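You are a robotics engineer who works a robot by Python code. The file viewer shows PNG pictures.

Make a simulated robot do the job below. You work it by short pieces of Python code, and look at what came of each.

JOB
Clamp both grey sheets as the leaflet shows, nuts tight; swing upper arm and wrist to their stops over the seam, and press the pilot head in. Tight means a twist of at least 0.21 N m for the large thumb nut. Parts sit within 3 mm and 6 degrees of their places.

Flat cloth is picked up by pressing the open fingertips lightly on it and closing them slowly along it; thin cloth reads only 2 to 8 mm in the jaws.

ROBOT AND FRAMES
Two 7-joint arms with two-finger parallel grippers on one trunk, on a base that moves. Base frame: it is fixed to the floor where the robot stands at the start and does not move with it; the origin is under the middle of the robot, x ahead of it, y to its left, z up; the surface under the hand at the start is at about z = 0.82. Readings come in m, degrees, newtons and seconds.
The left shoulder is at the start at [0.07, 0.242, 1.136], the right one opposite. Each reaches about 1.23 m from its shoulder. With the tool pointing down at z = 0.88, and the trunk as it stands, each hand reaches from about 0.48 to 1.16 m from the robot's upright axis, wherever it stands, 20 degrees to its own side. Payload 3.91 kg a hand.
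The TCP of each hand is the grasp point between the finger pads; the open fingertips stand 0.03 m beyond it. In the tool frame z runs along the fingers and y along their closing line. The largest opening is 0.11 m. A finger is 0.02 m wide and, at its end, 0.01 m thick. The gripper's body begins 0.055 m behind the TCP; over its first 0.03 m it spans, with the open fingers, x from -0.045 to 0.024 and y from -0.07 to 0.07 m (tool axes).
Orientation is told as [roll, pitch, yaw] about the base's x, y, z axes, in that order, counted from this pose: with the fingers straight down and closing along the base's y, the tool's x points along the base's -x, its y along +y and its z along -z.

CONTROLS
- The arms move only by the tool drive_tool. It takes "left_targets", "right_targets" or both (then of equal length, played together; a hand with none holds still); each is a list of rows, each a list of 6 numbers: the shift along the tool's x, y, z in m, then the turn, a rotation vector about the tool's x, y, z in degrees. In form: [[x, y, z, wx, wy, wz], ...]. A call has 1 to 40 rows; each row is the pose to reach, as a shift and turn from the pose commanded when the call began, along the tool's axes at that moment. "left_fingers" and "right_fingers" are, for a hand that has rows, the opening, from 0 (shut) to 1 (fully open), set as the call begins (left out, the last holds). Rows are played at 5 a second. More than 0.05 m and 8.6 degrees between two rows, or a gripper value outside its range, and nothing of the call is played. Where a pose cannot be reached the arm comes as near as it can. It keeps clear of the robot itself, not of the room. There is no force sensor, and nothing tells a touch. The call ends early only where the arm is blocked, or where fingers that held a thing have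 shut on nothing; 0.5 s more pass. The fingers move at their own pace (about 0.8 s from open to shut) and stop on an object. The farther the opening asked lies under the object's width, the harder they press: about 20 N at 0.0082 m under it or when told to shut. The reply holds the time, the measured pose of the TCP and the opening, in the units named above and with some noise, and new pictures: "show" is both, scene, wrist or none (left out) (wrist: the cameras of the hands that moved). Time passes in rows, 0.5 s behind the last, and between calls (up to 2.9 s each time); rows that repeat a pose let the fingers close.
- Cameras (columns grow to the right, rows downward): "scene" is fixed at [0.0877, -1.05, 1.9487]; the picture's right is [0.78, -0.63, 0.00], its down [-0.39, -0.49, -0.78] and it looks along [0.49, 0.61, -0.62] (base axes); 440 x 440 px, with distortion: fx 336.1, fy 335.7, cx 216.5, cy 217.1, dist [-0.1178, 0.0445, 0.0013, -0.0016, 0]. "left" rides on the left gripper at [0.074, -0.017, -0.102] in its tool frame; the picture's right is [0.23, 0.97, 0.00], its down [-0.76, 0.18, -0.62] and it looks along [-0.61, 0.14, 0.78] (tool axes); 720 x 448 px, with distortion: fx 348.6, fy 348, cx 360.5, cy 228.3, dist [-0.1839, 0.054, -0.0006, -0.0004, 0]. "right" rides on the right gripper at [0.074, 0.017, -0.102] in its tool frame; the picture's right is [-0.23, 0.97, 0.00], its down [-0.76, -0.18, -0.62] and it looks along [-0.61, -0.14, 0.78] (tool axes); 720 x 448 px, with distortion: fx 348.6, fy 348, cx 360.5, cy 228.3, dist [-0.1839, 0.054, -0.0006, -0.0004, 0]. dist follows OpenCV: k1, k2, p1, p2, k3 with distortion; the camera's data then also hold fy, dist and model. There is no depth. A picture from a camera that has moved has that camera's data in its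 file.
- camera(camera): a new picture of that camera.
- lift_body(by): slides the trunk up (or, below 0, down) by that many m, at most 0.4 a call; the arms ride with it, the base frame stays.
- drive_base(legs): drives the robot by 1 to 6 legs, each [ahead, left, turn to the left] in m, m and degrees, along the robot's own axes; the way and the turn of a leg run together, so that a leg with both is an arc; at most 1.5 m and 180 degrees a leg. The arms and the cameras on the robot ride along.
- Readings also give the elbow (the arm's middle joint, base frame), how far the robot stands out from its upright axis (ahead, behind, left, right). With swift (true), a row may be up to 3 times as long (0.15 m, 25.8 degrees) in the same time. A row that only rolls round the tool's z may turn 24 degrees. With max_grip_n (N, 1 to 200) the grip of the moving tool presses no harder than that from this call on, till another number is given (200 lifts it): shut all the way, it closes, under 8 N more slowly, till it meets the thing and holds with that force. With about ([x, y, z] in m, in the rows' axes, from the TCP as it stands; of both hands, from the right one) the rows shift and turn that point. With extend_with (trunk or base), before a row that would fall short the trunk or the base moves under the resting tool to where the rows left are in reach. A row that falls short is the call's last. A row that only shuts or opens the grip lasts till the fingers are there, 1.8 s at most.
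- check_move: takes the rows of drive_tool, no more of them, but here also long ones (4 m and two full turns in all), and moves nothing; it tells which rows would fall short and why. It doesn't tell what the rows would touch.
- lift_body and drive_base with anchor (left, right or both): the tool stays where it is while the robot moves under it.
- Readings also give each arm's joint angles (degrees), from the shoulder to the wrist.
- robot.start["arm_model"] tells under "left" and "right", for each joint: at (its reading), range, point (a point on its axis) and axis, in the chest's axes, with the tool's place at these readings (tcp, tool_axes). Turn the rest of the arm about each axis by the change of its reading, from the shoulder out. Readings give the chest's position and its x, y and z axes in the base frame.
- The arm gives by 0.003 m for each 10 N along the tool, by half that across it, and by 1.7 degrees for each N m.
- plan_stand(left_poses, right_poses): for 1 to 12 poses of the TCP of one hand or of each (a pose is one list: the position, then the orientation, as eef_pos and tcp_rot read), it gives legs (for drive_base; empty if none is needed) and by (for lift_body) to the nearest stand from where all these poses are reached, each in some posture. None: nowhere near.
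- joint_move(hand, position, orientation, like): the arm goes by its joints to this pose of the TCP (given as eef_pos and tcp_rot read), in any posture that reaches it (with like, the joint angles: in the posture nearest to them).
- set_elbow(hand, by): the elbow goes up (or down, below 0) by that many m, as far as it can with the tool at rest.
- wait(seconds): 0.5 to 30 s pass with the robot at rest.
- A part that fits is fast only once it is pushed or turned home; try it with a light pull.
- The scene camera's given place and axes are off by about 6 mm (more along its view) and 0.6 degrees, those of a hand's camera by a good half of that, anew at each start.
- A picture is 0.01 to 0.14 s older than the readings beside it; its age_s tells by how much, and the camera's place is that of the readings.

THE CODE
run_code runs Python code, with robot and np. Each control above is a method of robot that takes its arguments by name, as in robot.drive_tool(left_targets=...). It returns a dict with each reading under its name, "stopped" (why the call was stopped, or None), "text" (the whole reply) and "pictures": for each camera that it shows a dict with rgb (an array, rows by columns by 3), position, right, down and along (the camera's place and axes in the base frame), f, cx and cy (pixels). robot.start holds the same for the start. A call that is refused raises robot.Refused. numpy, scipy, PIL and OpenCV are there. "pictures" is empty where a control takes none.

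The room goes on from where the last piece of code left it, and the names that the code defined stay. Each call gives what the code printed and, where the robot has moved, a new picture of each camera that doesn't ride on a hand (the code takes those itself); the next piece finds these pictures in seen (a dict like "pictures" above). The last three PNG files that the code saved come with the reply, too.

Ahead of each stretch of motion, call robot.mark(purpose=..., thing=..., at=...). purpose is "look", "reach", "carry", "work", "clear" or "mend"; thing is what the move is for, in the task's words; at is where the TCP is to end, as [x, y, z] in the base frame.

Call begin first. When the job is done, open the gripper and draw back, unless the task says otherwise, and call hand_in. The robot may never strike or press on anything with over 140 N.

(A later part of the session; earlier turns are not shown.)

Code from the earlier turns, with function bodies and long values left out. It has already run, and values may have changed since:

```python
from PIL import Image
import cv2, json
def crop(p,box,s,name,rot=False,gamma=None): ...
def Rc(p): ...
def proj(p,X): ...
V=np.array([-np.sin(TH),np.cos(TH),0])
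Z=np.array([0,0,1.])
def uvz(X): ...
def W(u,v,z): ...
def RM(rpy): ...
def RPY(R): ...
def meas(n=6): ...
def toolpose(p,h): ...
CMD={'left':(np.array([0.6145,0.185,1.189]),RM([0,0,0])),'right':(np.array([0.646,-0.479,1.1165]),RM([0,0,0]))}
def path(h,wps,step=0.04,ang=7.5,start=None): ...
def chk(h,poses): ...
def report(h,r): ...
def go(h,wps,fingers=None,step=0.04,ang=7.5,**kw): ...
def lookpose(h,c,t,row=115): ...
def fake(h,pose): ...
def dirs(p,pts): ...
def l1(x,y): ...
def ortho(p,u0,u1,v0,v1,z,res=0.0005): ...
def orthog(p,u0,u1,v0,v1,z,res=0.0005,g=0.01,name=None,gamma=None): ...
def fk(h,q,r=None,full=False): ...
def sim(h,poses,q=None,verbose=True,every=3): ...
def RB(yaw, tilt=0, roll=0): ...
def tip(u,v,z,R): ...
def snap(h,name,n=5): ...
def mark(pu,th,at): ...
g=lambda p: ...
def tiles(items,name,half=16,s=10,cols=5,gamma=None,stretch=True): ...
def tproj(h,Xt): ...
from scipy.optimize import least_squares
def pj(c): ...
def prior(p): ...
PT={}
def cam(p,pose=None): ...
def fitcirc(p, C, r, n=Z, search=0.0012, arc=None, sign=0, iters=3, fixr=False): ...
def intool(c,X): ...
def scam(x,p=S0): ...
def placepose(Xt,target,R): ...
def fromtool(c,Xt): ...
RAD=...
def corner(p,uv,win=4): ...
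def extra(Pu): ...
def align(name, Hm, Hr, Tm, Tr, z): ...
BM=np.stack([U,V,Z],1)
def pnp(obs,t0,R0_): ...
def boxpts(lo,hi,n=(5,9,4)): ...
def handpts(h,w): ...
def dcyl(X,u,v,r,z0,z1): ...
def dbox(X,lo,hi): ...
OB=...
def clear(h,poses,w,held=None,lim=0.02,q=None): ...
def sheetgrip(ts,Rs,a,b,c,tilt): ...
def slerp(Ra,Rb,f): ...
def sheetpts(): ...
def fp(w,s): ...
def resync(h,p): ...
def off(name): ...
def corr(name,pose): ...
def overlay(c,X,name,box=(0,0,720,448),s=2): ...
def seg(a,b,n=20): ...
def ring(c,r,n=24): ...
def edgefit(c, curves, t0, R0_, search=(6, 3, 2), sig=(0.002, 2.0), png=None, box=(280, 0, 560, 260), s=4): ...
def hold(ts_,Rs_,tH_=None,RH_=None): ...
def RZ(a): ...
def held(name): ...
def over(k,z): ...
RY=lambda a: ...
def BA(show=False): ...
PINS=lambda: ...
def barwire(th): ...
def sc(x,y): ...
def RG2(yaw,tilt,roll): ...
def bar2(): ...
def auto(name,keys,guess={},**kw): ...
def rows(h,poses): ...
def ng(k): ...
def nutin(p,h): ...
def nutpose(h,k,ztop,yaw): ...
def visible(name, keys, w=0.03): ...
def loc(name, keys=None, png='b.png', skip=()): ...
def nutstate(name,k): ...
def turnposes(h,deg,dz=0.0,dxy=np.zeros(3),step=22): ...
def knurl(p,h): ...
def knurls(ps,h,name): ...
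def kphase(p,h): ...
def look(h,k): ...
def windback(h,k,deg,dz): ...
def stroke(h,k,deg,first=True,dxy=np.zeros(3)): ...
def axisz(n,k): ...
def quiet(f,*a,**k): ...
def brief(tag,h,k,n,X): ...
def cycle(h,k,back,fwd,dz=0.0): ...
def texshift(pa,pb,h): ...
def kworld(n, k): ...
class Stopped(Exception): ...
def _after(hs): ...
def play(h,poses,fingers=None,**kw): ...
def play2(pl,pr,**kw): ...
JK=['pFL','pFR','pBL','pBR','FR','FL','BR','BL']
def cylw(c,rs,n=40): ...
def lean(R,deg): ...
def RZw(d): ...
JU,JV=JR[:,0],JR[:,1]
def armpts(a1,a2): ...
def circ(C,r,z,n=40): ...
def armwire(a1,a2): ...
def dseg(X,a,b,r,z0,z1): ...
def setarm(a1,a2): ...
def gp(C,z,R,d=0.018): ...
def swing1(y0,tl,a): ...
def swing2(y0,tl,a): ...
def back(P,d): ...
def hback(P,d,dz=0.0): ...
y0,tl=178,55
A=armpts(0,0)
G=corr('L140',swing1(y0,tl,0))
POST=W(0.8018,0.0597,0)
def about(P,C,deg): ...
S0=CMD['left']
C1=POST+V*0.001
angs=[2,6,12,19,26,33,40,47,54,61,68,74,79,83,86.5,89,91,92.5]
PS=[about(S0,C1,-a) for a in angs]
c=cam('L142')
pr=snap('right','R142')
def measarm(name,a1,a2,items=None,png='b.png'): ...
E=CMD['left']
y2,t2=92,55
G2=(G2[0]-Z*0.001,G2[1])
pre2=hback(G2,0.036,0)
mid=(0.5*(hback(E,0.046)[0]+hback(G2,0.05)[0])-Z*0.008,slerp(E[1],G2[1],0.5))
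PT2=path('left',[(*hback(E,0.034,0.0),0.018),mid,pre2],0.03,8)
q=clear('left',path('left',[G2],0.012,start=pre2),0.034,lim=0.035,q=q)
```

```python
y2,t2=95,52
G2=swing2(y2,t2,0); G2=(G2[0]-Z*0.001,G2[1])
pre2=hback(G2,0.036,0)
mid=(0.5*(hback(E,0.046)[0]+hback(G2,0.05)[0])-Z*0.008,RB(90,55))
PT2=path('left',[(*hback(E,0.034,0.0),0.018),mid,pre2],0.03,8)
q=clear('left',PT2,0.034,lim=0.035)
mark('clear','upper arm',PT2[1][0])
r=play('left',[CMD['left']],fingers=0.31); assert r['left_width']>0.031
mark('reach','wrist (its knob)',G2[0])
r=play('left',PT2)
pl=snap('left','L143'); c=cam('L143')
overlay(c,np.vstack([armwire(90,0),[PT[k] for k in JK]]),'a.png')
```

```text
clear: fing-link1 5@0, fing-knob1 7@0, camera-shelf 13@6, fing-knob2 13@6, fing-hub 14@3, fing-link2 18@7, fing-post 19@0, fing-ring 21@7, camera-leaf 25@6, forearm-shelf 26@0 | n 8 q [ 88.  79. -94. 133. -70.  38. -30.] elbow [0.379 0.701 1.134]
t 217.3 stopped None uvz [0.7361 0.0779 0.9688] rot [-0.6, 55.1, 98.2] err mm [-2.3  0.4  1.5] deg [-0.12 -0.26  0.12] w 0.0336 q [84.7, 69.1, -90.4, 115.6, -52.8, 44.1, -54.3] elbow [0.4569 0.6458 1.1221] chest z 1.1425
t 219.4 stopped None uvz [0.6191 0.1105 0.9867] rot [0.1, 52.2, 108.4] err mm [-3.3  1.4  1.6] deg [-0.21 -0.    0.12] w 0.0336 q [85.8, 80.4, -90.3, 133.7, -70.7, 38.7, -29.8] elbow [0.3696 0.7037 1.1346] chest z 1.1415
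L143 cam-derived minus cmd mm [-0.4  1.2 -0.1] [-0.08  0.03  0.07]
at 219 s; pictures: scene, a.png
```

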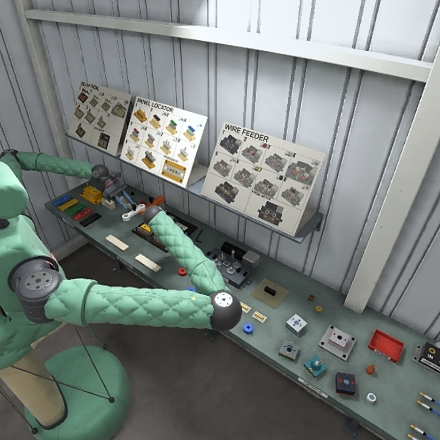

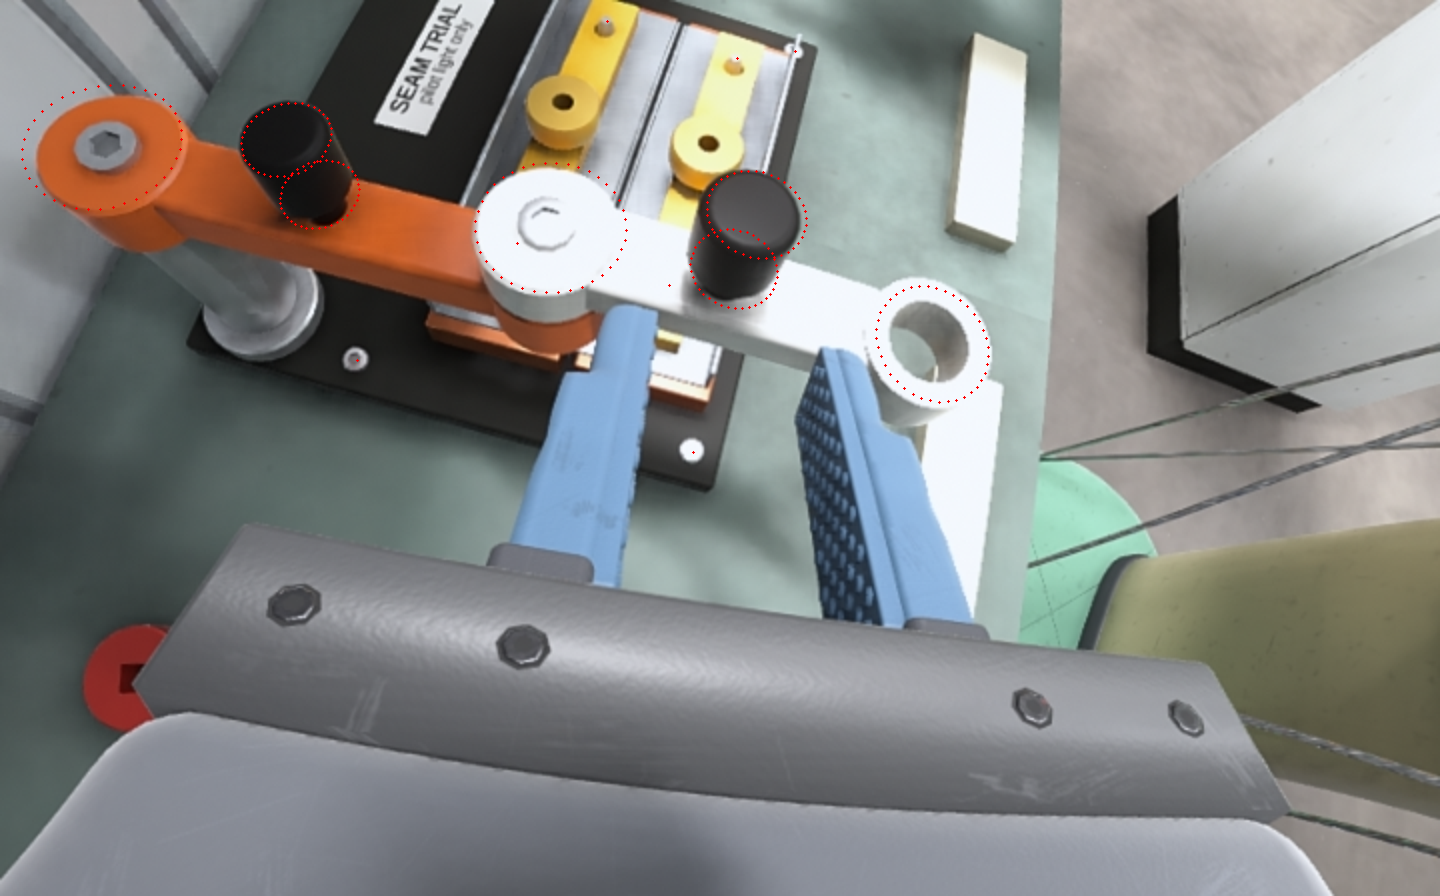

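```python
loc('L143',keys=['FL','BL','pFR','pBR'],png=None); print('off',uvz(off('L143'))*1000)
M=measarm('L143',90,0,png=None)
G2=corr('L143',swing2(y2,t2,0)); G2=(G2[0]+Z*0.0008,G2[1])
r=go('left',[G2],step=0.013)
r=play('left',[CMD['left']],fingers=0)
pl=snap('left','L144'); c=cam('L144')
overlay(c,np.vstack([armwire(90,0),[PT[k] for k in JK]]),'a.png')
```

```text
L143 loc ['FL', 'BL', 'pBR'] max res px 0.23
off [-2.2621  1.5742  0.5225]
post [0.8008 0.0603 0.9375] 0.0186 d [-1.   0.6  0. ]
post [0.8009 0.0602 0.94  ] 0.0078 d [-0.9  0.5  0. ]
k1 [0.7371 0.0598 0.966 ] 0.0103 d [0.3 0.3 0. ]
hub [0.672 0.06  0.955] 0.0179 d [0.2 0.8 0. ]
hub [0.672  0.0595 0.957 ] 0.0075 d [0.2 0.3 0. ]
k2 [0.6275 0.0602 0.985 ] 0.0108 d [0.7 1.2 0. ]
ring [0.5724 0.0593 0.955 ] 0.0181 d [0.6 0.5 0. ]
ring [0.5723 0.0593 0.955 ] 0.0112 d [0.5 0.5 0. ]
a1 90.0
a2 0.03
t 220.3 stopped None uvz [0.6258 0.071  0.9855] rot [-0.4, 51.9, 108.0] err mm [-2.  -0.6 -0.9] deg [ 0.02 -0.15  0.19] w 0.0336 q [89.1, 75.6, -93.4, 133.3, -75.5, 37.2, -23.4] elbow [0.4093 0.6796 1.1388] chest z 1.1397
t 221.1 stopped None uvz [0.6256 0.0712 0.9851] rot [-0.1, 52.1, 107.9] err mm [-2.2 -0.4 -1.3] deg [-0.23 -0.03 -0.15] w 0.0215 q [89.0, 75.6, -93.3, 133.3, -75.2, 37.1, -23.6] elbow [0.4084 0.6813 1.1378] chest z 1.1402
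L144 cam-derived minus cmd mm [-0.7  0.5  0. ] [-0.03  0.02 -0.1 ]
at 221 s; pictures: scene, a.png
```

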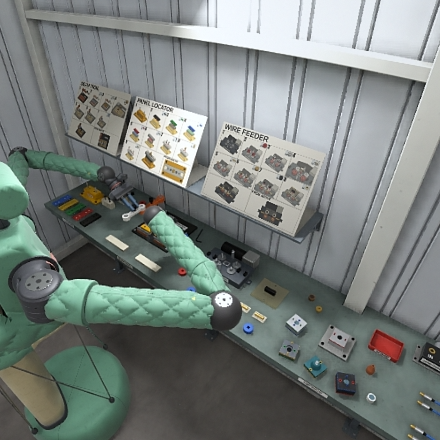

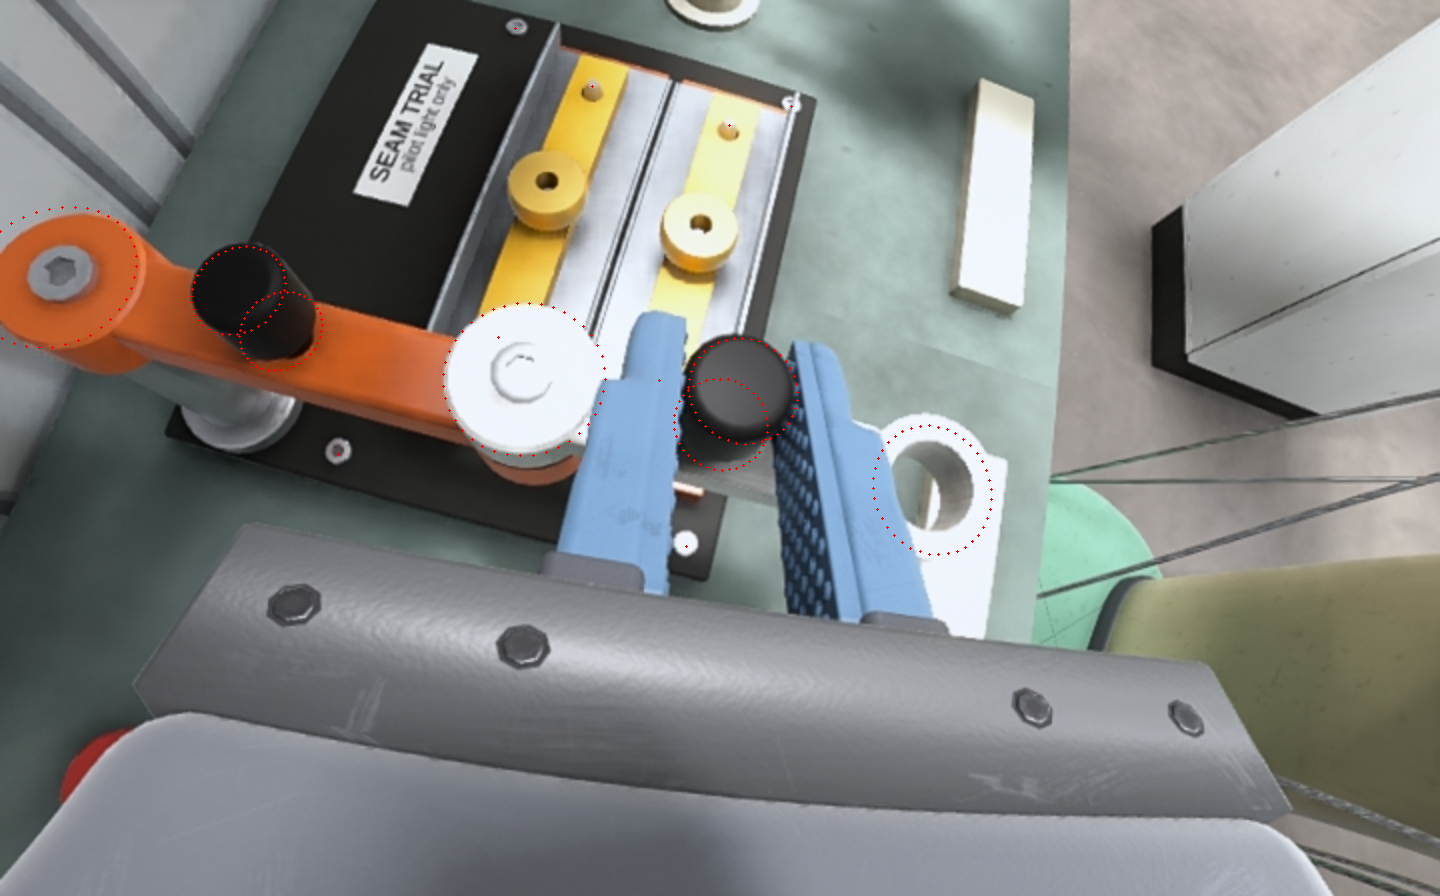

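```python
loc('L144',keys=['FL','BL','BR','pFR','pBR'],png=None); print('off',uvz(off('L144'))*1000)
S0=CMD['left']; C2=W(0.672+0.0012,0.0597,0)
angs=[2,6,12,19,26,33,40,47,54,61,68,74,79,83,86.5,89,91,93]
PS=[]
for a in angs:
    p_,R_=about(S0,C2,a); PS.append((p_+V*0.0026*min(1,0.3+a/50),R_))
chk('left',PS)
mark('work','wrist',PS[-1][0])
r=play('left',PS)
pl=snap('left','L145'); c=cam('L145')
overlay(c,np.vstack([armwire(90,90),[PT[k] for k in JK]]),'a.png')
pr=snap('right','R145'); crop(pr,(0,0,720,448),2,'b.png',rot=True)
```

```text
L144 loc ['FL', 'BL', 'BR', 'pBR'] max res px 0.12
off [-1.5495  1.218  -0.5291]
every row is in reach
t 225.1 stopped None uvz [0.6594 0.0125 0.9878] rot [0.8, 51.6, -158.5] err mm [-4.3 -3.9  1.4] deg [-0.65  0.04 -0.26] w 0.0214 q [86.8, 47.1, -91.4, 138.3, -144.0, 106.3, 105.2] elbow [0.5923 0.4916 1.1209] chest z 1.1415
L145 cam-derived minus cmd mm [-2.9 -2.3  0.8] [-0.71  0.15 -0.34]
R145 cam-derived minus cmd mm [-1.1 -0.4  0.1] [ 0.13 -0.18  0.07]
at 225 s; pictures: scene, a.png, b.png
```

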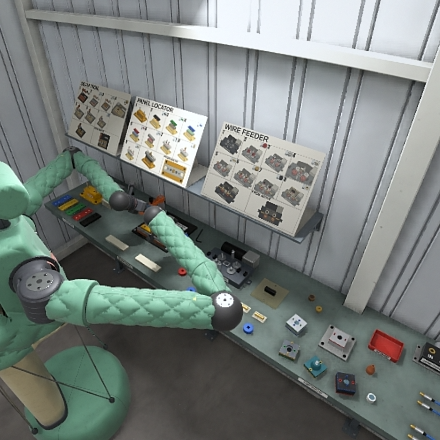

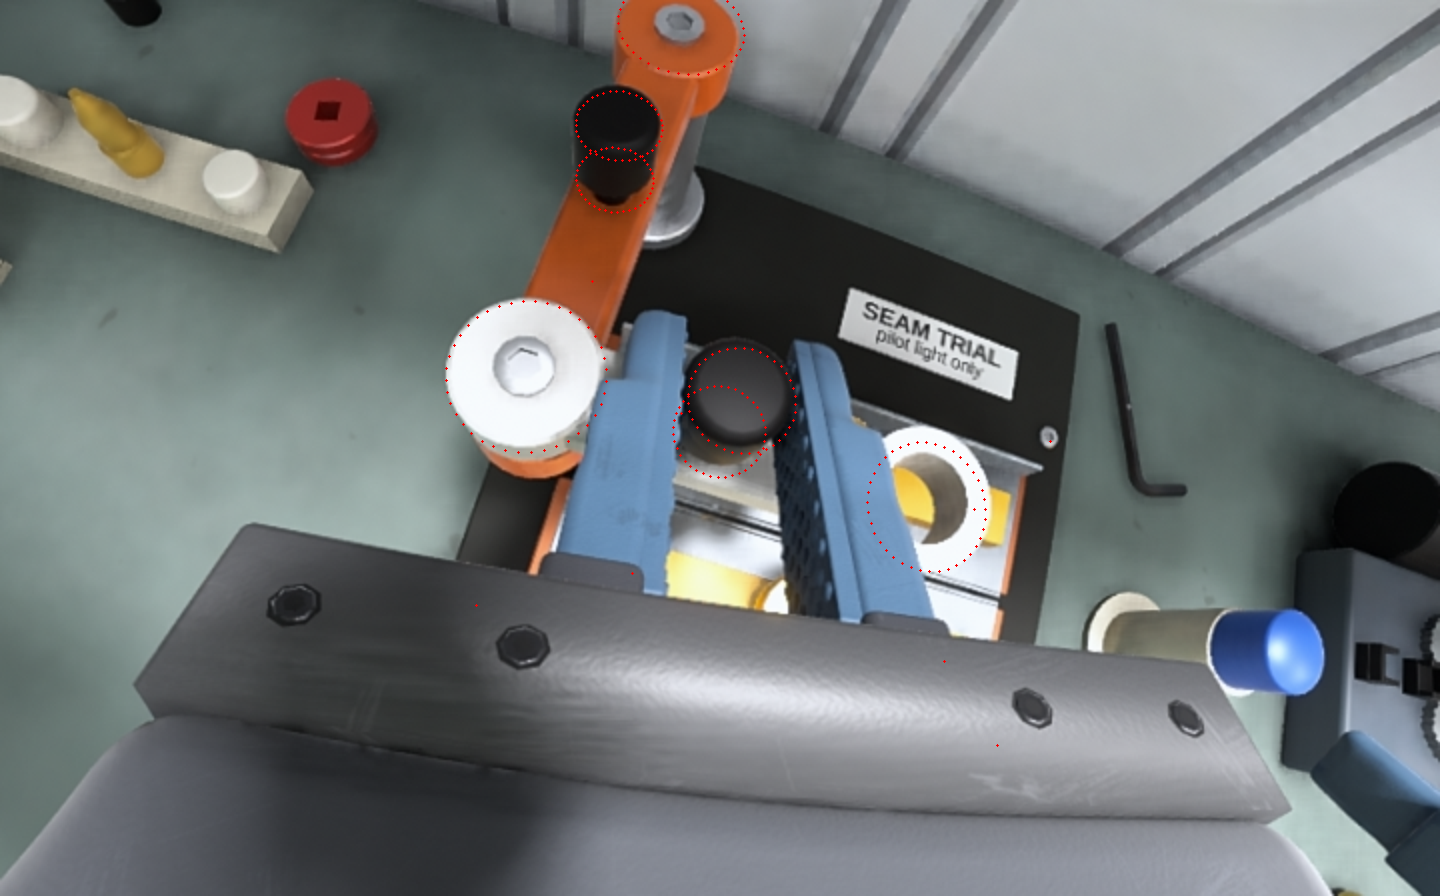

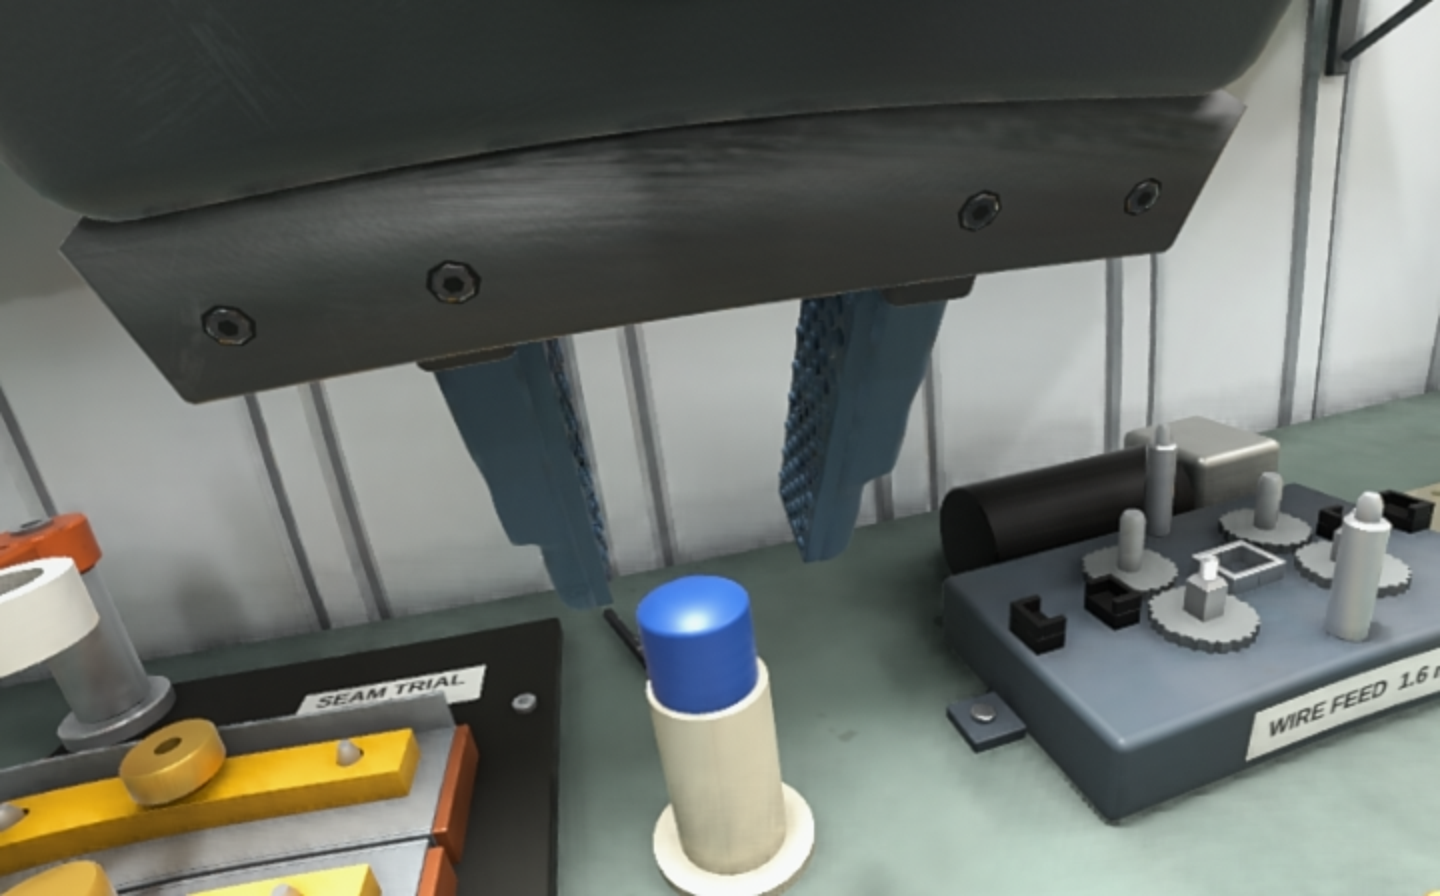

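```python
PT['ps']=POST+Z*0.940; RAD['ps']=0.0078
loc('L145',keys=['BR','ps'],png=None); print('off',uvz(off('L145'))*1000)
M=measarm('L145',90,90.5,png='b.png')
setarm(90,90)
E=CMD['left']
for yw,tl_,u,v,z in [(170,50,0.645,0.19,0.975),(160,50,0.645,0.19,0.975),(150,50,0.645,0.18,0.975),(160,45,0.64,0.18,0.97)]:
    P=tip(u,v,z,RB(yw,tl_)); c=cam('L145',P); A=armpts(90,90)
    print(yw,uvz(c['position']),np.round(proj(c,[A['ring']+Z*z_ for z_ in (0.91,0.955,0.99,1.03)])),np.round(proj(c,[A['hub']+Z*.955,PT['ps'],PT['FL'],PT['BL']])).tolist())
    PL=path('left',[(*hback(E,0.036,0.002),0.018),tip(0.622,0.06,0.975,RB(180,51)),P],0.035,8)
    clear('left',PL,0.034,lim=0.035)
```

```text
L145 loc ['BR', 'ps'] max res px 0.13
off [-3.9099 -3.2667  1.0416]
post [0.8018 0.0602 0.9375] 0.019 d [-0.   0.5  0. ]
post [0.8018 0.0597 0.94  ] 0.0079 d [-0. -0.  0.]
k1 [0.7374 0.0596 0.966 ] 0.0105 d [0.6 0.1 0. ]
hub [0.6723 0.0595 0.955 ] 0.0179 d [0.5 0.3 0. ]
hub [0.6729 0.0599 0.957 ] 0.007 d [1.1 0.7 0. ]
k2 [0.6724 0.0145 0.985 ] 0.011 d [0.1 0.3 0. ]
ring [ 0.673  -0.0408  0.955 ] 0.0181 d [-0.1  0.   0. ]
ring [ 0.6728 -0.0407  0.955 ] 0.0113 d [-0.2  0.1  0. ]
a1 90.11
a2 90.06
170 [0.598  0.2179 1.1169] [[622. 189.]
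 [673. 171.]
 [733. 151.]
 [894. 104.]] [[567.0, 160.0], [518.0, 9.0], [467.0, 269.0], [454.0, 123.0]]
clear: upper-bench -65@5, forearm-bench -62@5, fing-knob2 3@0, fing-hub 4@0, fing-link2 6@0, fing-ring 15@0, fing-link1 24@0, upper-shelf 34@2 | n 9 q [  18.   14.    9.  144. -164.  115.    8.] elbow [0.349 0.301 0.656]
160 [0.6036 0.2257 1.1169] [[606. 143.]
 [654. 119.]
 [708.  92.]
 [843.  29.]] [[552.0, 126.0], [480.0, -18.0], [469.0, 246.0], [432.0, 104.0]]
clear: upper-bench -67@5, forearm-bench -64@5, fing-knob2 3@0, fing-hub 4@0, fing-link2 6@0, fing-ring 15@0, fing-link1 24@0, upper-shelf 34@2 | n 10 q [  19.    9.   16.  144. -156.  115.   -4.] elbow [0.344 0.263 0.649]
150 [0.6104 0.2223 1.1169] [[577. 103.]
 [619.  73.]
 [666.  41.]
 [775. -32.]] [[521.0, 97.0], [427.0, -39.0], [458.0, 226.0], [398.0, 90.0]]
clear: forearm-bench -49@5, upper-bench -31@5, fing-knob2 3@0, fing-hub 4@0, fing-link2 6@0, fing-ring 15@0, fing-link1 24@0, upper-shelf 34@2 | n 9 q [  18.   11.   17.  144. -145.  115.   -6.] elbow [0.338 0.288 0.649]
160 [0.6104 0.2114 1.1158] [[609. 126.]
 [661. 102.]
 [724.  73.]
 [919. -13.]] [[549.0, 109.0], [480.0, -50.0], [462.0, 228.0], [429.0, 79.0]]
clear: forearm-bench -58@5, upper-bench -47@5, fing-knob2 3@0, fing-hub 4@0, fing-link2 6@0, fing-ring 15@0, fing-link1 24@0, upper-shelf 34@2 | n 9 q [  18.   23.    8.  144. -147.  115.   13.] elbow [0.352 0.384 0.679]
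at 225 s; pictures: b.png
```

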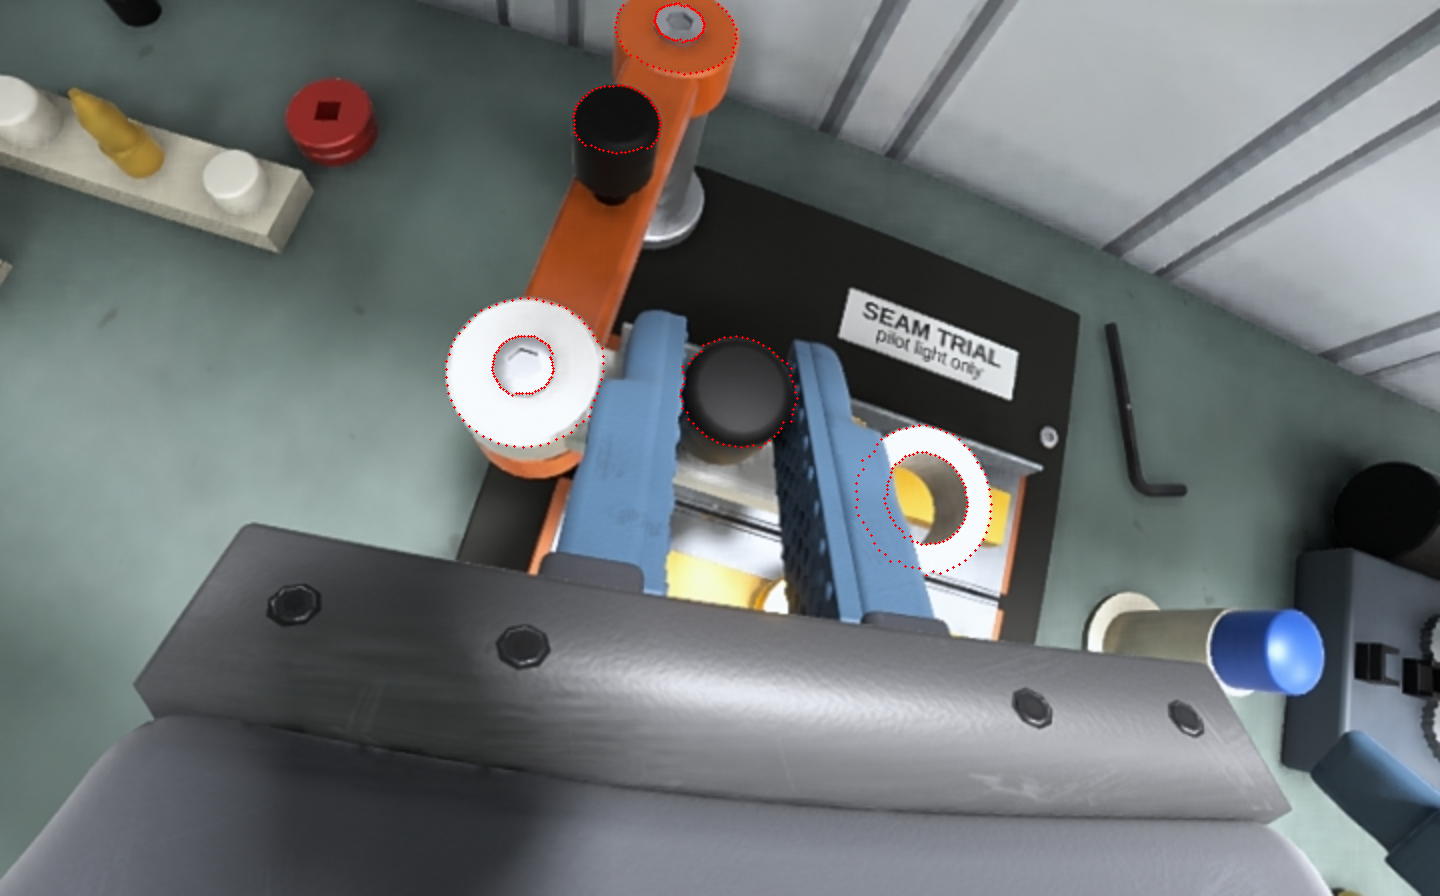

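```python
print(uvz(E[0]+0.03*E[1][:,2]))
P=tip(0.675,0.19,0.938,RB(152,46)); c=cam('L145',P)
print(uvz(c['position']),np.round(proj(c,[A['ring']+Z*z_ for z_ in (0.91,0.955,0.99,1.03)])).tolist(),np.round(proj(c,[A['hub']+Z*.955,A['k2']+Z*.985,PT['ps'],PT['FL'],PT['BL']])).tolist())
PL=path('left',[(*tip(0.649,0.011,0.977,RB(185,46)),0.016),tip(0.645,0.05,0.981,RB(172,42)),tip(0.65,0.125,0.975,RB(158,42)),P],0.035,8)
clear('left',PL,0.034,lim=0.035); sim('left',PL,every=1); chk('left',PL)
for i,p_ in enumerate(PL):
    X={k:(p_[0]+v@p_[1].T)@BM for k,v in handpts('left',0.034).items()}
    print(i,{o:round(1000*OB[o][0](X[k],*OB[o][1]).min()) for k,o in [('fing','knob2'),('fing','hub'),('fing','link2'),('camera','shelf')]})
```

```text
[0.6871 0.0197 0.9678]
[0.6478 0.2264 1.0831] [[650.0, 115.0], [725.0, 81.0], [865.0, 21.0], [1725.0, -345.0]] [[609.0, 115.0], [732.0, 67.0], [497.0, -67.0], [503.0, 245.0], [443.0, 85.0]]
clear: fing-knob2 4@0, fing-hub 6@0, fing-link2 8@0, fing-ring 15@0, fing-link1 27@0, camera-shelf 27@7 | n 11 q [  46.   83.  -52.  141. -132.   58.   52.] elbow [0.327 0.719 1.094]
0 q [  87.   47.  -91.  138. -142.  106.  104.] elbow [0.593 0.489 1.119] wrist [ 0.507 -0.004  1.113] res 0.0
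1 q [  87.   47.  -90.  139. -139.  106.  104.] elbow [0.594 0.488 1.121] wrist [ 0.499 -0.003  1.121] res 0.0
2 q [  87.   47.  -89.  140. -136.  106.  104.] elbow [0.594 0.487 1.122] wrist [ 0.491 -0.003  1.13 ] res 0.0
3 q [  88.   52.  -88.  142. -135.   99.   97.] elbow [0.568 0.529 1.127] wrist [0.494 0.034 1.137] res 0.0001
4 q [  88.   58.  -87.  143. -132.   92.   89.] elbow [0.537 0.569 1.131] wrist [0.499 0.07  1.144] res 0.0
5 q [  88.   63.  -87.  144. -132.   85.   83.] elbow [0.501 0.608 1.132] wrist [0.503 0.107 1.142] res 0.0
6 q [  72.   67.  -70.  144. -131.   83.   71.] elbow [0.462 0.638 1.08 ] wrist [0.51  0.143 1.141] res 0.0021
7 q [  54.   70.  -51.  144. -129.   81.   60.] elbow [0.42  0.66  1.035] wrist [0.516 0.18  1.139] res 0.0019
8 q [  51.   75.  -51.  144. -130.   73.   57.] elbow [0.385 0.685 1.052] wrist [0.52  0.208 1.123] res 0.0001
9 q [  48.   79.  -51.  143. -131.   65.   54.] elbow [0.354 0.705 1.072] wrist [0.528 0.236 1.107] res 0.0
10 q [  46.   83.  -52.  141. -132.   58.   52.] elbow [0.327 0.719 1.094] wrist [0.535 0.264 1.091] res 0.0
left hand would fall short: row 7, 8, 9 (row 7: joint 4 at its end (1 is at the shoulder); short by 0.025 m and 4.0 degrees; another posture of the arm reaches the last pose; with extend_with the robot looks for a place from which the rows are in reach)
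0 {'knob2': 4, 'hub': 6, 'link2': 8, 'shelf': 41}
1 {'knob2': 6, 'hub': 13, 'link2': 12, 'shelf': 44}
2 {'knob2': 12, 'hub': 24, 'link2': 22, 'shelf': 48}
3 {'knob2': 8, 'hub': 20, 'link2': 26, 'shelf': 43}
4 {'knob2': 14, 'hub': 23, 'link2': 29, 'shelf': 35}
5 {'knob2': 30, 'hub': 24, 'link2': 30, 'shelf': 32}
6 {'knob2': 52, 'hub': 26, 'link2': 32, 'shelf': 30}
7 {'knob2': 76, 'hub': 37, 'link2': 44, 'shelf': 27}
8 {'knob2': 96, 'hub': 46, 'link2': 53, 'shelf': 30}
9 {'knob2': 117, 'hub': 64, 'link2': 71, 'shelf': 34}
10 {'knob2': 138, 'hub': 86, 'link2': 93, 'shelf': 39}
at 225 s; pictures: scene
```

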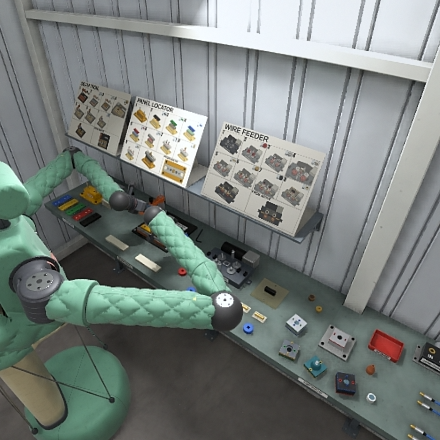

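```python
P=tip(0.66,0.175,0.962,RB(128,58)); c=cam('L145',P)
print(uvz(c['position']),np.round(proj(c,[A['ring']+Z*z_ for z_ in (0.91,0.955,0.99,1.03)])).tolist(),np.round(proj(c,[A['hub']+Z*.955,A['k2']+Z*.985,PT['ps'],PT['FL'],PT['BL']])).tolist())
PL=path('left',[(*tip(0.650,0.011,0.978,RB(181,47)),0.014),tip(0.648,0.05,0.980,RB(158,44)),tip(0.653,0.11,0.974,RB(135,48)),P],0.035,8)
clear('left',PL,0.034,lim=0.035); sim('left',PL,every=1); chk('left',PL)
for i,p_ in enumerate(PL):
    X={k:(p_[0]+v@p_[1].T)@BM for k,v in handpts('left',0.034).items()}
    print(i,{o:round(1000*OB[o][0](X[k],*OB[o][1]).min()) for k,o in [('fing','knob2'),('fing','hub'),('fing','link2'),('camera','shelf')]})
```

```text
[0.6319 0.2424 1.0954] [[514.0, 59.0], [546.0, 18.0], [578.0, -24.0], [639.0, -103.0]] [[479.0, 68.0], [539.0, 6.0], [331.0, -29.0], [452.0, 215.0], [341.0, 107.0]]
clear: fing-knob2 4@0, fing-hub 7@0, fing-link2 8@0, fing-ring 15@0, camera-shelf 24@8, fing-link1 27@0, camera-leaf 35@8 | n 12 q [  84.   91.  -93.  139. -114.   27.   21.] elbow [0.275 0.739 1.137]
0 q [  87.   48.  -91.  138. -142.  105.  103.] elbow [0.591 0.493 1.12 ] wrist [ 0.506 -0.     1.112] res 0.0
1 q [  87.   48.  -90.  139. -140.  103.  102.] elbow [0.589 0.496 1.123] wrist [0.498 0.004 1.12 ] res 0.0
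2 q [  87.   48.  -89.  141. -138.  102.  101.] elbow [0.587 0.499 1.125] wrist [0.489 0.008 1.128] res 0.0
3 q [  88.   53.  -89.  142. -138.   94.   93.] elbow [0.562 0.538 1.129] wrist [0.492 0.042 1.131] res 0.0
4 q [  88.   58.  -89.  143. -136.   86.   85.] elbow [0.533 0.574 1.132] wrist [0.498 0.075 1.135] res 0.0
5 q [  88.   63.  -89.  143. -133.   78.   76.] elbow [0.501 0.608 1.134] wrist [0.506 0.107 1.138] res 0.0
6 q [  88.   69.  -89.  144. -132.   68.   67.] elbow [0.459 0.645 1.134] wrist [0.514 0.148 1.133] res 0.0001
7 q [  88.   75.  -90.  143. -129.   58.   55.] elbow [0.415 0.676 1.134] wrist [0.525 0.187 1.127] res 0.0
8 q [  87.   80.  -90.  142. -123.   49.   42.] elbow [0.375 0.699 1.135] wrist [0.537 0.226 1.121] res 0.0001
9 q [  86.   84.  -91.  141. -122.   42.   37.] elbow [0.339 0.716 1.135] wrist [0.539 0.258 1.107] res 0.0001
10 q [  85.   88.  -92.  140. -119.   34.   30.] elbow [0.306 0.73  1.135] wrist [0.542 0.29  1.093] res 0.0
11 q [  84.   91.  -93.  139. -114.   27.   21.] elbow [0.275 0.739 1.137] wrist [0.545 0.322 1.079] res 0.0
every row is in reach
0 {'knob2': 4, 'hub': 7, 'link2': 8, 'shelf': 41}
1 {'knob2': 7, 'hub': 13, 'link2': 13, 'shelf': 45}
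2 {'knob2': 10, 'hub': 23, 'link2': 23, 'shelf': 50}
3 {'knob2': 9, 'hub': 17, 'link2': 22, 'shelf': 43}
4 {'knob2': 10, 'hub': 16, 'link2': 21, 'shelf': 36}
5 {'knob2': 18, 'hub': 18, 'link2': 23, 'shelf': 29}
6 {'knob2': 30, 'hub': 22, 'link2': 29, 'shelf': 28}
7 {'knob2': 48, 'hub': 25, 'link2': 32, 'shelf': 26}
8 {'knob2': 69, 'hub': 35, 'link2': 41, 'shelf': 24}
9 {'knob2': 89, 'hub': 46, 'link2': 53, 'shelf': 29}
10 {'knob2': 111, 'hub': 63, 'link2': 70, 'shelf': 35}
11 {'knob2': 133, 'hub': 83, 'link2': 90, 'shelf': 41}
at 225 s; pictures: scene
```

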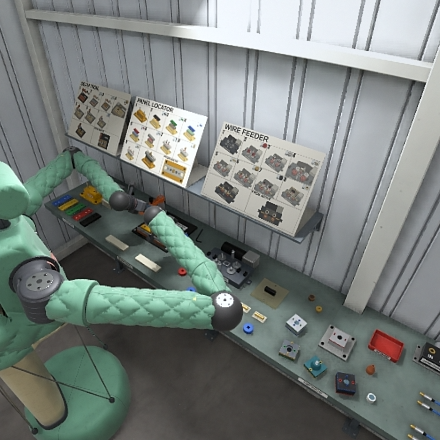

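```python
P=tip(0.685,0.165,0.968,RB(133,66)); c=cam('L145',P)
print(uvz(c['position']),np.round(proj(c,[A['ring']+Z*z_ for z_ in (0.91,0.955,0.99,1.03)])).tolist(),np.round(proj(c,[A['hub']+Z*.955,A['k2']+Z*.985,PT['ps'],PT['FL'],PT['BL']])).tolist())
PL=path('left',[(*tip(0.652,0.011,0.982,RB(181,46)),0.014),tip(0.653,0.05,0.985,RB(157,43)),tip(0.660,0.11,0.975,RB(134,49)),P],0.035,8.4)
clear('left',PL,0.034,lim=0.035); sim('left',PL,every=1); chk('left',PL)
for i,p_ in enumerate(PL):
    X={k:(p_[0]+v@p_[1].T)@BM for k,v in handpts('left',0.034).items()}
    print(i,{o:round(1000*OB[o][0](X[k],*OB[o][1]).min()) for k,o in [('fing','knob2'),('fing','hub'),('fing','link2'),('camera','shelf')]})
```

```text
[0.6389 0.2427 1.0903] [[529.0, 124.0], [561.0, 86.0], [591.0, 50.0], [637.0, -4.0]] [[498.0, 132.0], [557.0, 76.0], [356.0, 33.0], [463.0, 277.0], [356.0, 163.0]]
clear: fing-knob2 4@0, fing-hub 8@0, fing-link2 10@0, fing-ring 16@0, camera-shelf 19@8, fing-link1 28@0, camera-leaf 30@8 | n 12 q [  80.   89.  -92.  138. -141.   22.   46.] elbow [0.29  0.735 1.133]
0 q [  87.   48.  -91.  138. -142.  104.  103.] elbow [0.59  0.494 1.121] wrist [ 0.508 -0.     1.114] res 0.0
1 q [  87.   48.  -90.  139. -139.  103.  102.] elbow [0.589 0.497 1.124] wrist [0.501 0.004 1.125] res 0.0
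2 q [  88.   48.  -89.  140. -136.  102.  101.] elbow [0.587 0.5   1.128] wrist [0.494 0.008 1.135] res 0.0
3 q [  88.   53.  -88.  142. -136.   94.   92.] elbow [0.561 0.539 1.131] wrist [0.498 0.042 1.139] res 0.0
4 q [  88.   58.  -88.  142. -134.   85.   84.] elbow [0.532 0.576 1.134] wrist [0.505 0.076 1.142] res 0.0
5 q [  89.   63.  -88.  142. -131.   77.   74.] elbow [0.5   0.609 1.136] wrist [0.515 0.109 1.146] res 0.0
6 q [  88.   69.  -88.  143. -130.   67.   64.] elbow [0.457 0.646 1.133] wrist [0.522 0.15  1.137] res 0.0001
7 q [  87.   75.  -89.  142. -128.   57.   54.] elbow [0.414 0.677 1.133] wrist [0.532 0.19  1.128] res 0.0
8 q [  87.   80.  -90.  141. -122.   47.   40.] elbow [0.374 0.7   1.134] wrist [0.545 0.229 1.119] res 0.0001
9 q [  84.   83.  -90.  140. -127.   39.   40.] elbow [0.342 0.715 1.132] wrist [0.545 0.258 1.1  ] res 0.0
10 q [  82.   87.  -91.  139. -133.   31.   42.] elbow [0.314 0.726 1.131] wrist [0.546 0.286 1.079] res 0.0
11 q [  80.   89.  -92.  138. -141.   22.   46.] elbow [0.29  0.735 1.133] wrist [0.548 0.312 1.057] res 0.0
every row is in reach
0 {'knob2': 4, 'hub': 8, 'link2': 10, 'shelf': 39}
1 {'knob2': 6, 'hub': 15, 'link2': 15, 'shelf': 40}
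2 {'knob2': 9, 'hub': 24, 'link2': 25, 'shelf': 44}
3 {'knob2': 7, 'hub': 20, 'link2': 24, 'shelf': 36}
4 {'knob2': 8, 'hub': 20, 'link2': 24, 'shelf': 27}
5 {'knob2': 15, 'hub': 21, 'link2': 25, 'shelf': 20}
6 {'knob2': 27, 'hub': 22, 'link2': 28, 'shelf': 20}
7 {'knob2': 46, 'hub': 23, 'link2': 30, 'shelf': 19}
8 {'knob2': 67, 'hub': 32, 'link2': 39, 'shelf': 19}
9 {'knob2': 83, 'hub': 40, 'link2': 47, 'shelf': 25}
10 {'knob2': 100, 'hub': 53, 'link2': 60, 'shelf': 34}
11 {'knob2': 119, 'hub': 69, 'link2': 77, 'shelf': 43}
at 225 s; pictures: scene
```

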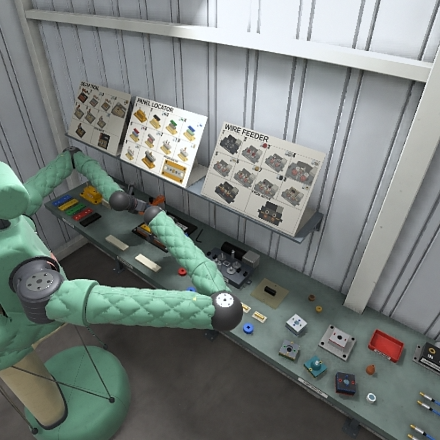

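```python
P=tip(0.685,0.165,0.975,RB(133,66))
PL=path('left',[(*tip(0.645,0.010,0.984,RB(182,45)),0.016),tip(0.649,0.05,0.986,RB(157,42)),tip(0.659,0.11,0.974,RB(133,48)),P],0.035,8.5)
clear('left',PL,0.034,lim=0.035); r=chk('left',PL); assert 'every row is in reach' in r['text']
mark('clear','wrist',P[0])
r=play('left',[CMD['left']],fingers=0.32); assert r['left_width']>0.032
r=play('left',PL)
pl=snap('left','L146'); c=cam('L146')
overlay(c,np.vstack([armwire(90,90),[PT[k] for k in JK]]),'a.png')
pr=snap('right','R146',8); crop(pr,(290,0,450,200),5,'b.png',rot=True)
```

```text
clear: fing-knob2 4@0, fing-hub 9@0, fing-link2 11@0, fing-ring 16@0, camera-shelf 17@8, camera-leaf 29@8, fing-link1 29@0 | n 12 q [  80.   89.  -91.  138. -139.   23.   45.] elbow [0.289 0.735 1.133]
every row is in reach
t 225.9 stopped None uvz [0.6605 0.0161 0.988 ] rot [0.3, 51.9, -158.7] err mm [-3.2 -0.3  1.6] deg [-0.26 -0.13 -0.06] w 0.0358 q [87.0, 47.2, -91.5, 138.3, -144.2, 106.7, 105.1] elbow [0.5929 0.4918 1.1195] chest z 1.1418
t 228.8 stopped None uvz [0.6653 0.1853 0.9886] rot [0.3, 65.9, 146.3] err mm [-1.   0.2  1.4] deg [-0.05  0.15 -0.17] w 0.0358 q [80.2, 89.9, -90.7, 139.4, -138.7, 23.2, 44.8] elbow [0.2869 0.7398 1.1323] chest z 1.1432
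L146 cam-derived minus cmd mm [-0.6  0.9  2. ] [ 0.01  0.29 -0.13]
R146 cam-derived minus cmd mm [-1.9  0.6  1.6] [-0.05 -0.09  0.08]
at 229 s; pictures: scene, a.png, b.png
```

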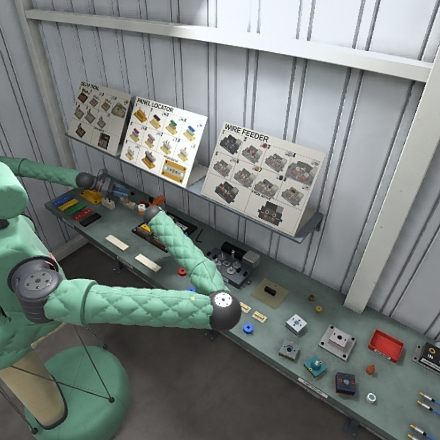

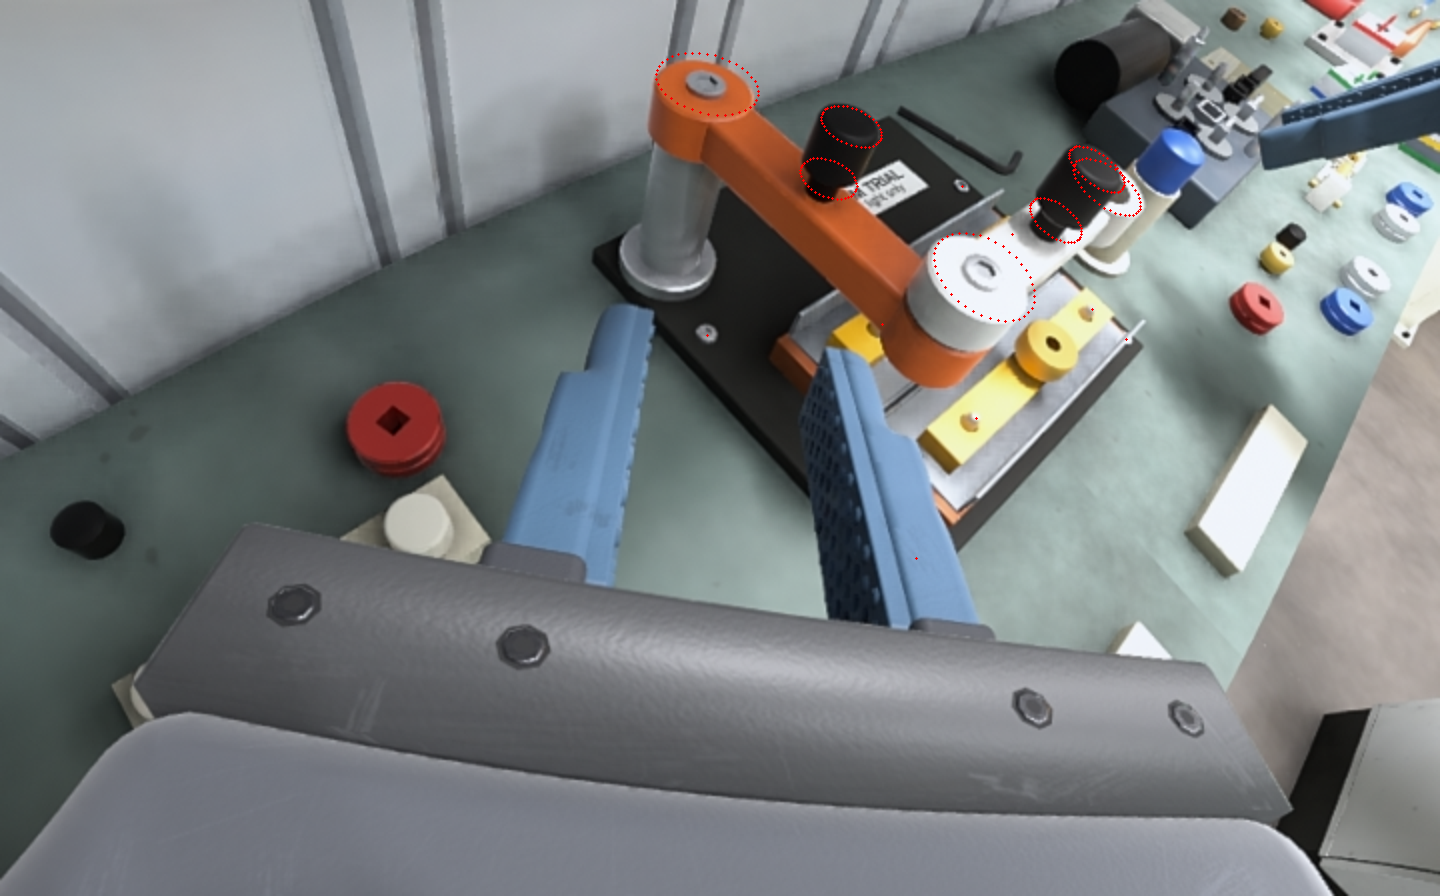

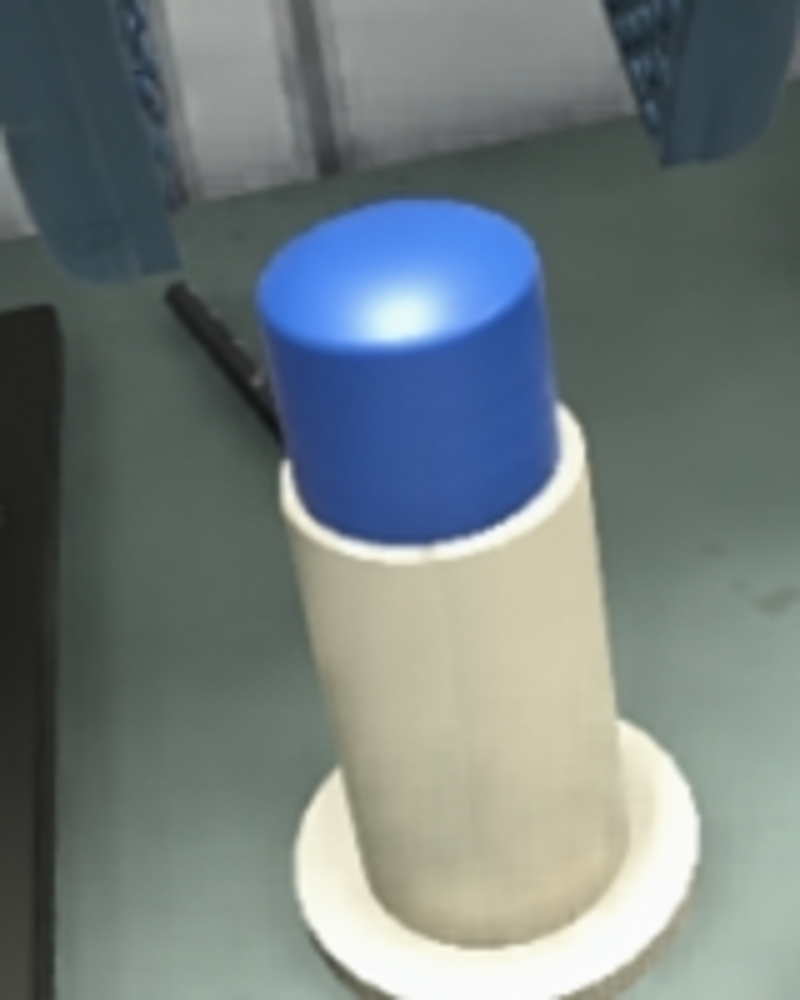

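```python
PT['nB']=over('sB',0.8785); RAD['nB']=0.0143; PT['nF']=over('sF',0.8785); RAD['nF']=0.0143
loc('L146',keys=['BL','BR','ps','pFL','nF'],png=None); print('offL',uvz(off('L146'))*1000)
M=measarm('L146',90,90,items=[('post',.9375,.019),('k1',.966,.0105),('hub',.955,.018),('k2',.985,.0105)],png=None)
loc('R146',keys=['BR','nB','pBR'],png=None); print('offR',uvz(off('R146'))*1000)
def bluecont(c,near):
    a=c['rgb'].astype(float); s=(a[...,2]-a[...,1])/(a[...,2]+15); s=cv2.resize(s.astype(np.float32),None,fx=4,fy=4,interpolation=cv2.INTER_CUBIC)
    m=(s>0.17).astype(np.uint8); cs,_=cv2.findContours(m,cv2.RETR_EXTERNAL,cv2.CHAIN_APPROX_NONE); q=(proj(c,near)[0]+.5)*4-.5
    cs=[k for k in cs if cv2.pointPolygonTest(k,(float(q[0]),float(q[1])),False)>0]
    return (cs[0][:,0,:]+.5)/4-.5
def sil(c,X,pts):
    hull=cv2.convexHull(proj(c,X).astype(np.float32)*10)
    return np.array([cv2.pointPolygonTest(hull,(float(x*10),float(y*10)),True)/10 for x,y in pts])
def capm(x):
    C=W(x[0],x[1],0); r_,z0,z1,dm=x[2:6]
    return np.vstack([circ(C,r_,z0,90),circ(C,r_,z1,90)]+[circ(C,r_*f,z1+dm*(1-f*f),60) for f in (.9,.8,.6,.4,.2)])
obs=[(cam(n),bluecont(cam(n),W(0.6715,-0.2252,0.9))[::4]) for n in ['R146','L145','L146']]
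s=least_squares(lambda x:np.concatenate([sil(c,capm(x),e) for c,e in obs]),[0.6715,-0.2245,0.0155,0.888,0.914,0.003],x_scale=1e-3,diff_step=None,jac=lambda x:np.array([(np.concatenate([sil(c,capm(x+d),e) for c,e in obs])-np.concatenate([sil(c,capm(x-d),e) for c,e in obs]))/1e-4 for d in np.eye(6)*5e-5]).T,loss='soft_l1',f_scale=0.3)
print(np.round(s.x,4),np.sqrt(np.mean(s.fun**2))); CAP=s.x
ims=[]
for c,e in obs:
    q=e.mean(0).astype(int); b=(max(0,q[0]-50),max(0,q[1]-50),max(0,q[0]-50)+100,max(0,q[1]-50)+100); overlay(c,capm(CAP)[:180],'a.png',b,5); ims.append(np.array(Image.open('a.png')))
Image.fromarray(np.hstack(ims)).save('a.png')
```

```text
L146 loc ['BL', 'BR', 'ps', 'nF'] max res px 0.51
offL [-1.4027  0.4279  2.0419]
post [0.8016 0.0603 0.9375] 0.0187 d [-0.2  0.6  0. ]
k1 [0.7372 0.0587 0.966 ] 0.0105 d [ 0.4 -0.8  0. ]
hub [0.672  0.0596 0.955 ] 0.0181 d [0.2 0.4 0. ]
k2 [0.672  0.0119 0.985 ] 0.0104 d [ 0.  -2.3  0. ]
a1 89.94
R146 loc ['BR', 'nB'] max res px 0.05
offR [-1.7186  0.5589  2.0887]
[ 0.6734 -0.2251  0.016   0.888   0.9145  0.003 ] 0.9348566589382242
at 229 s; pictures: a.png
```

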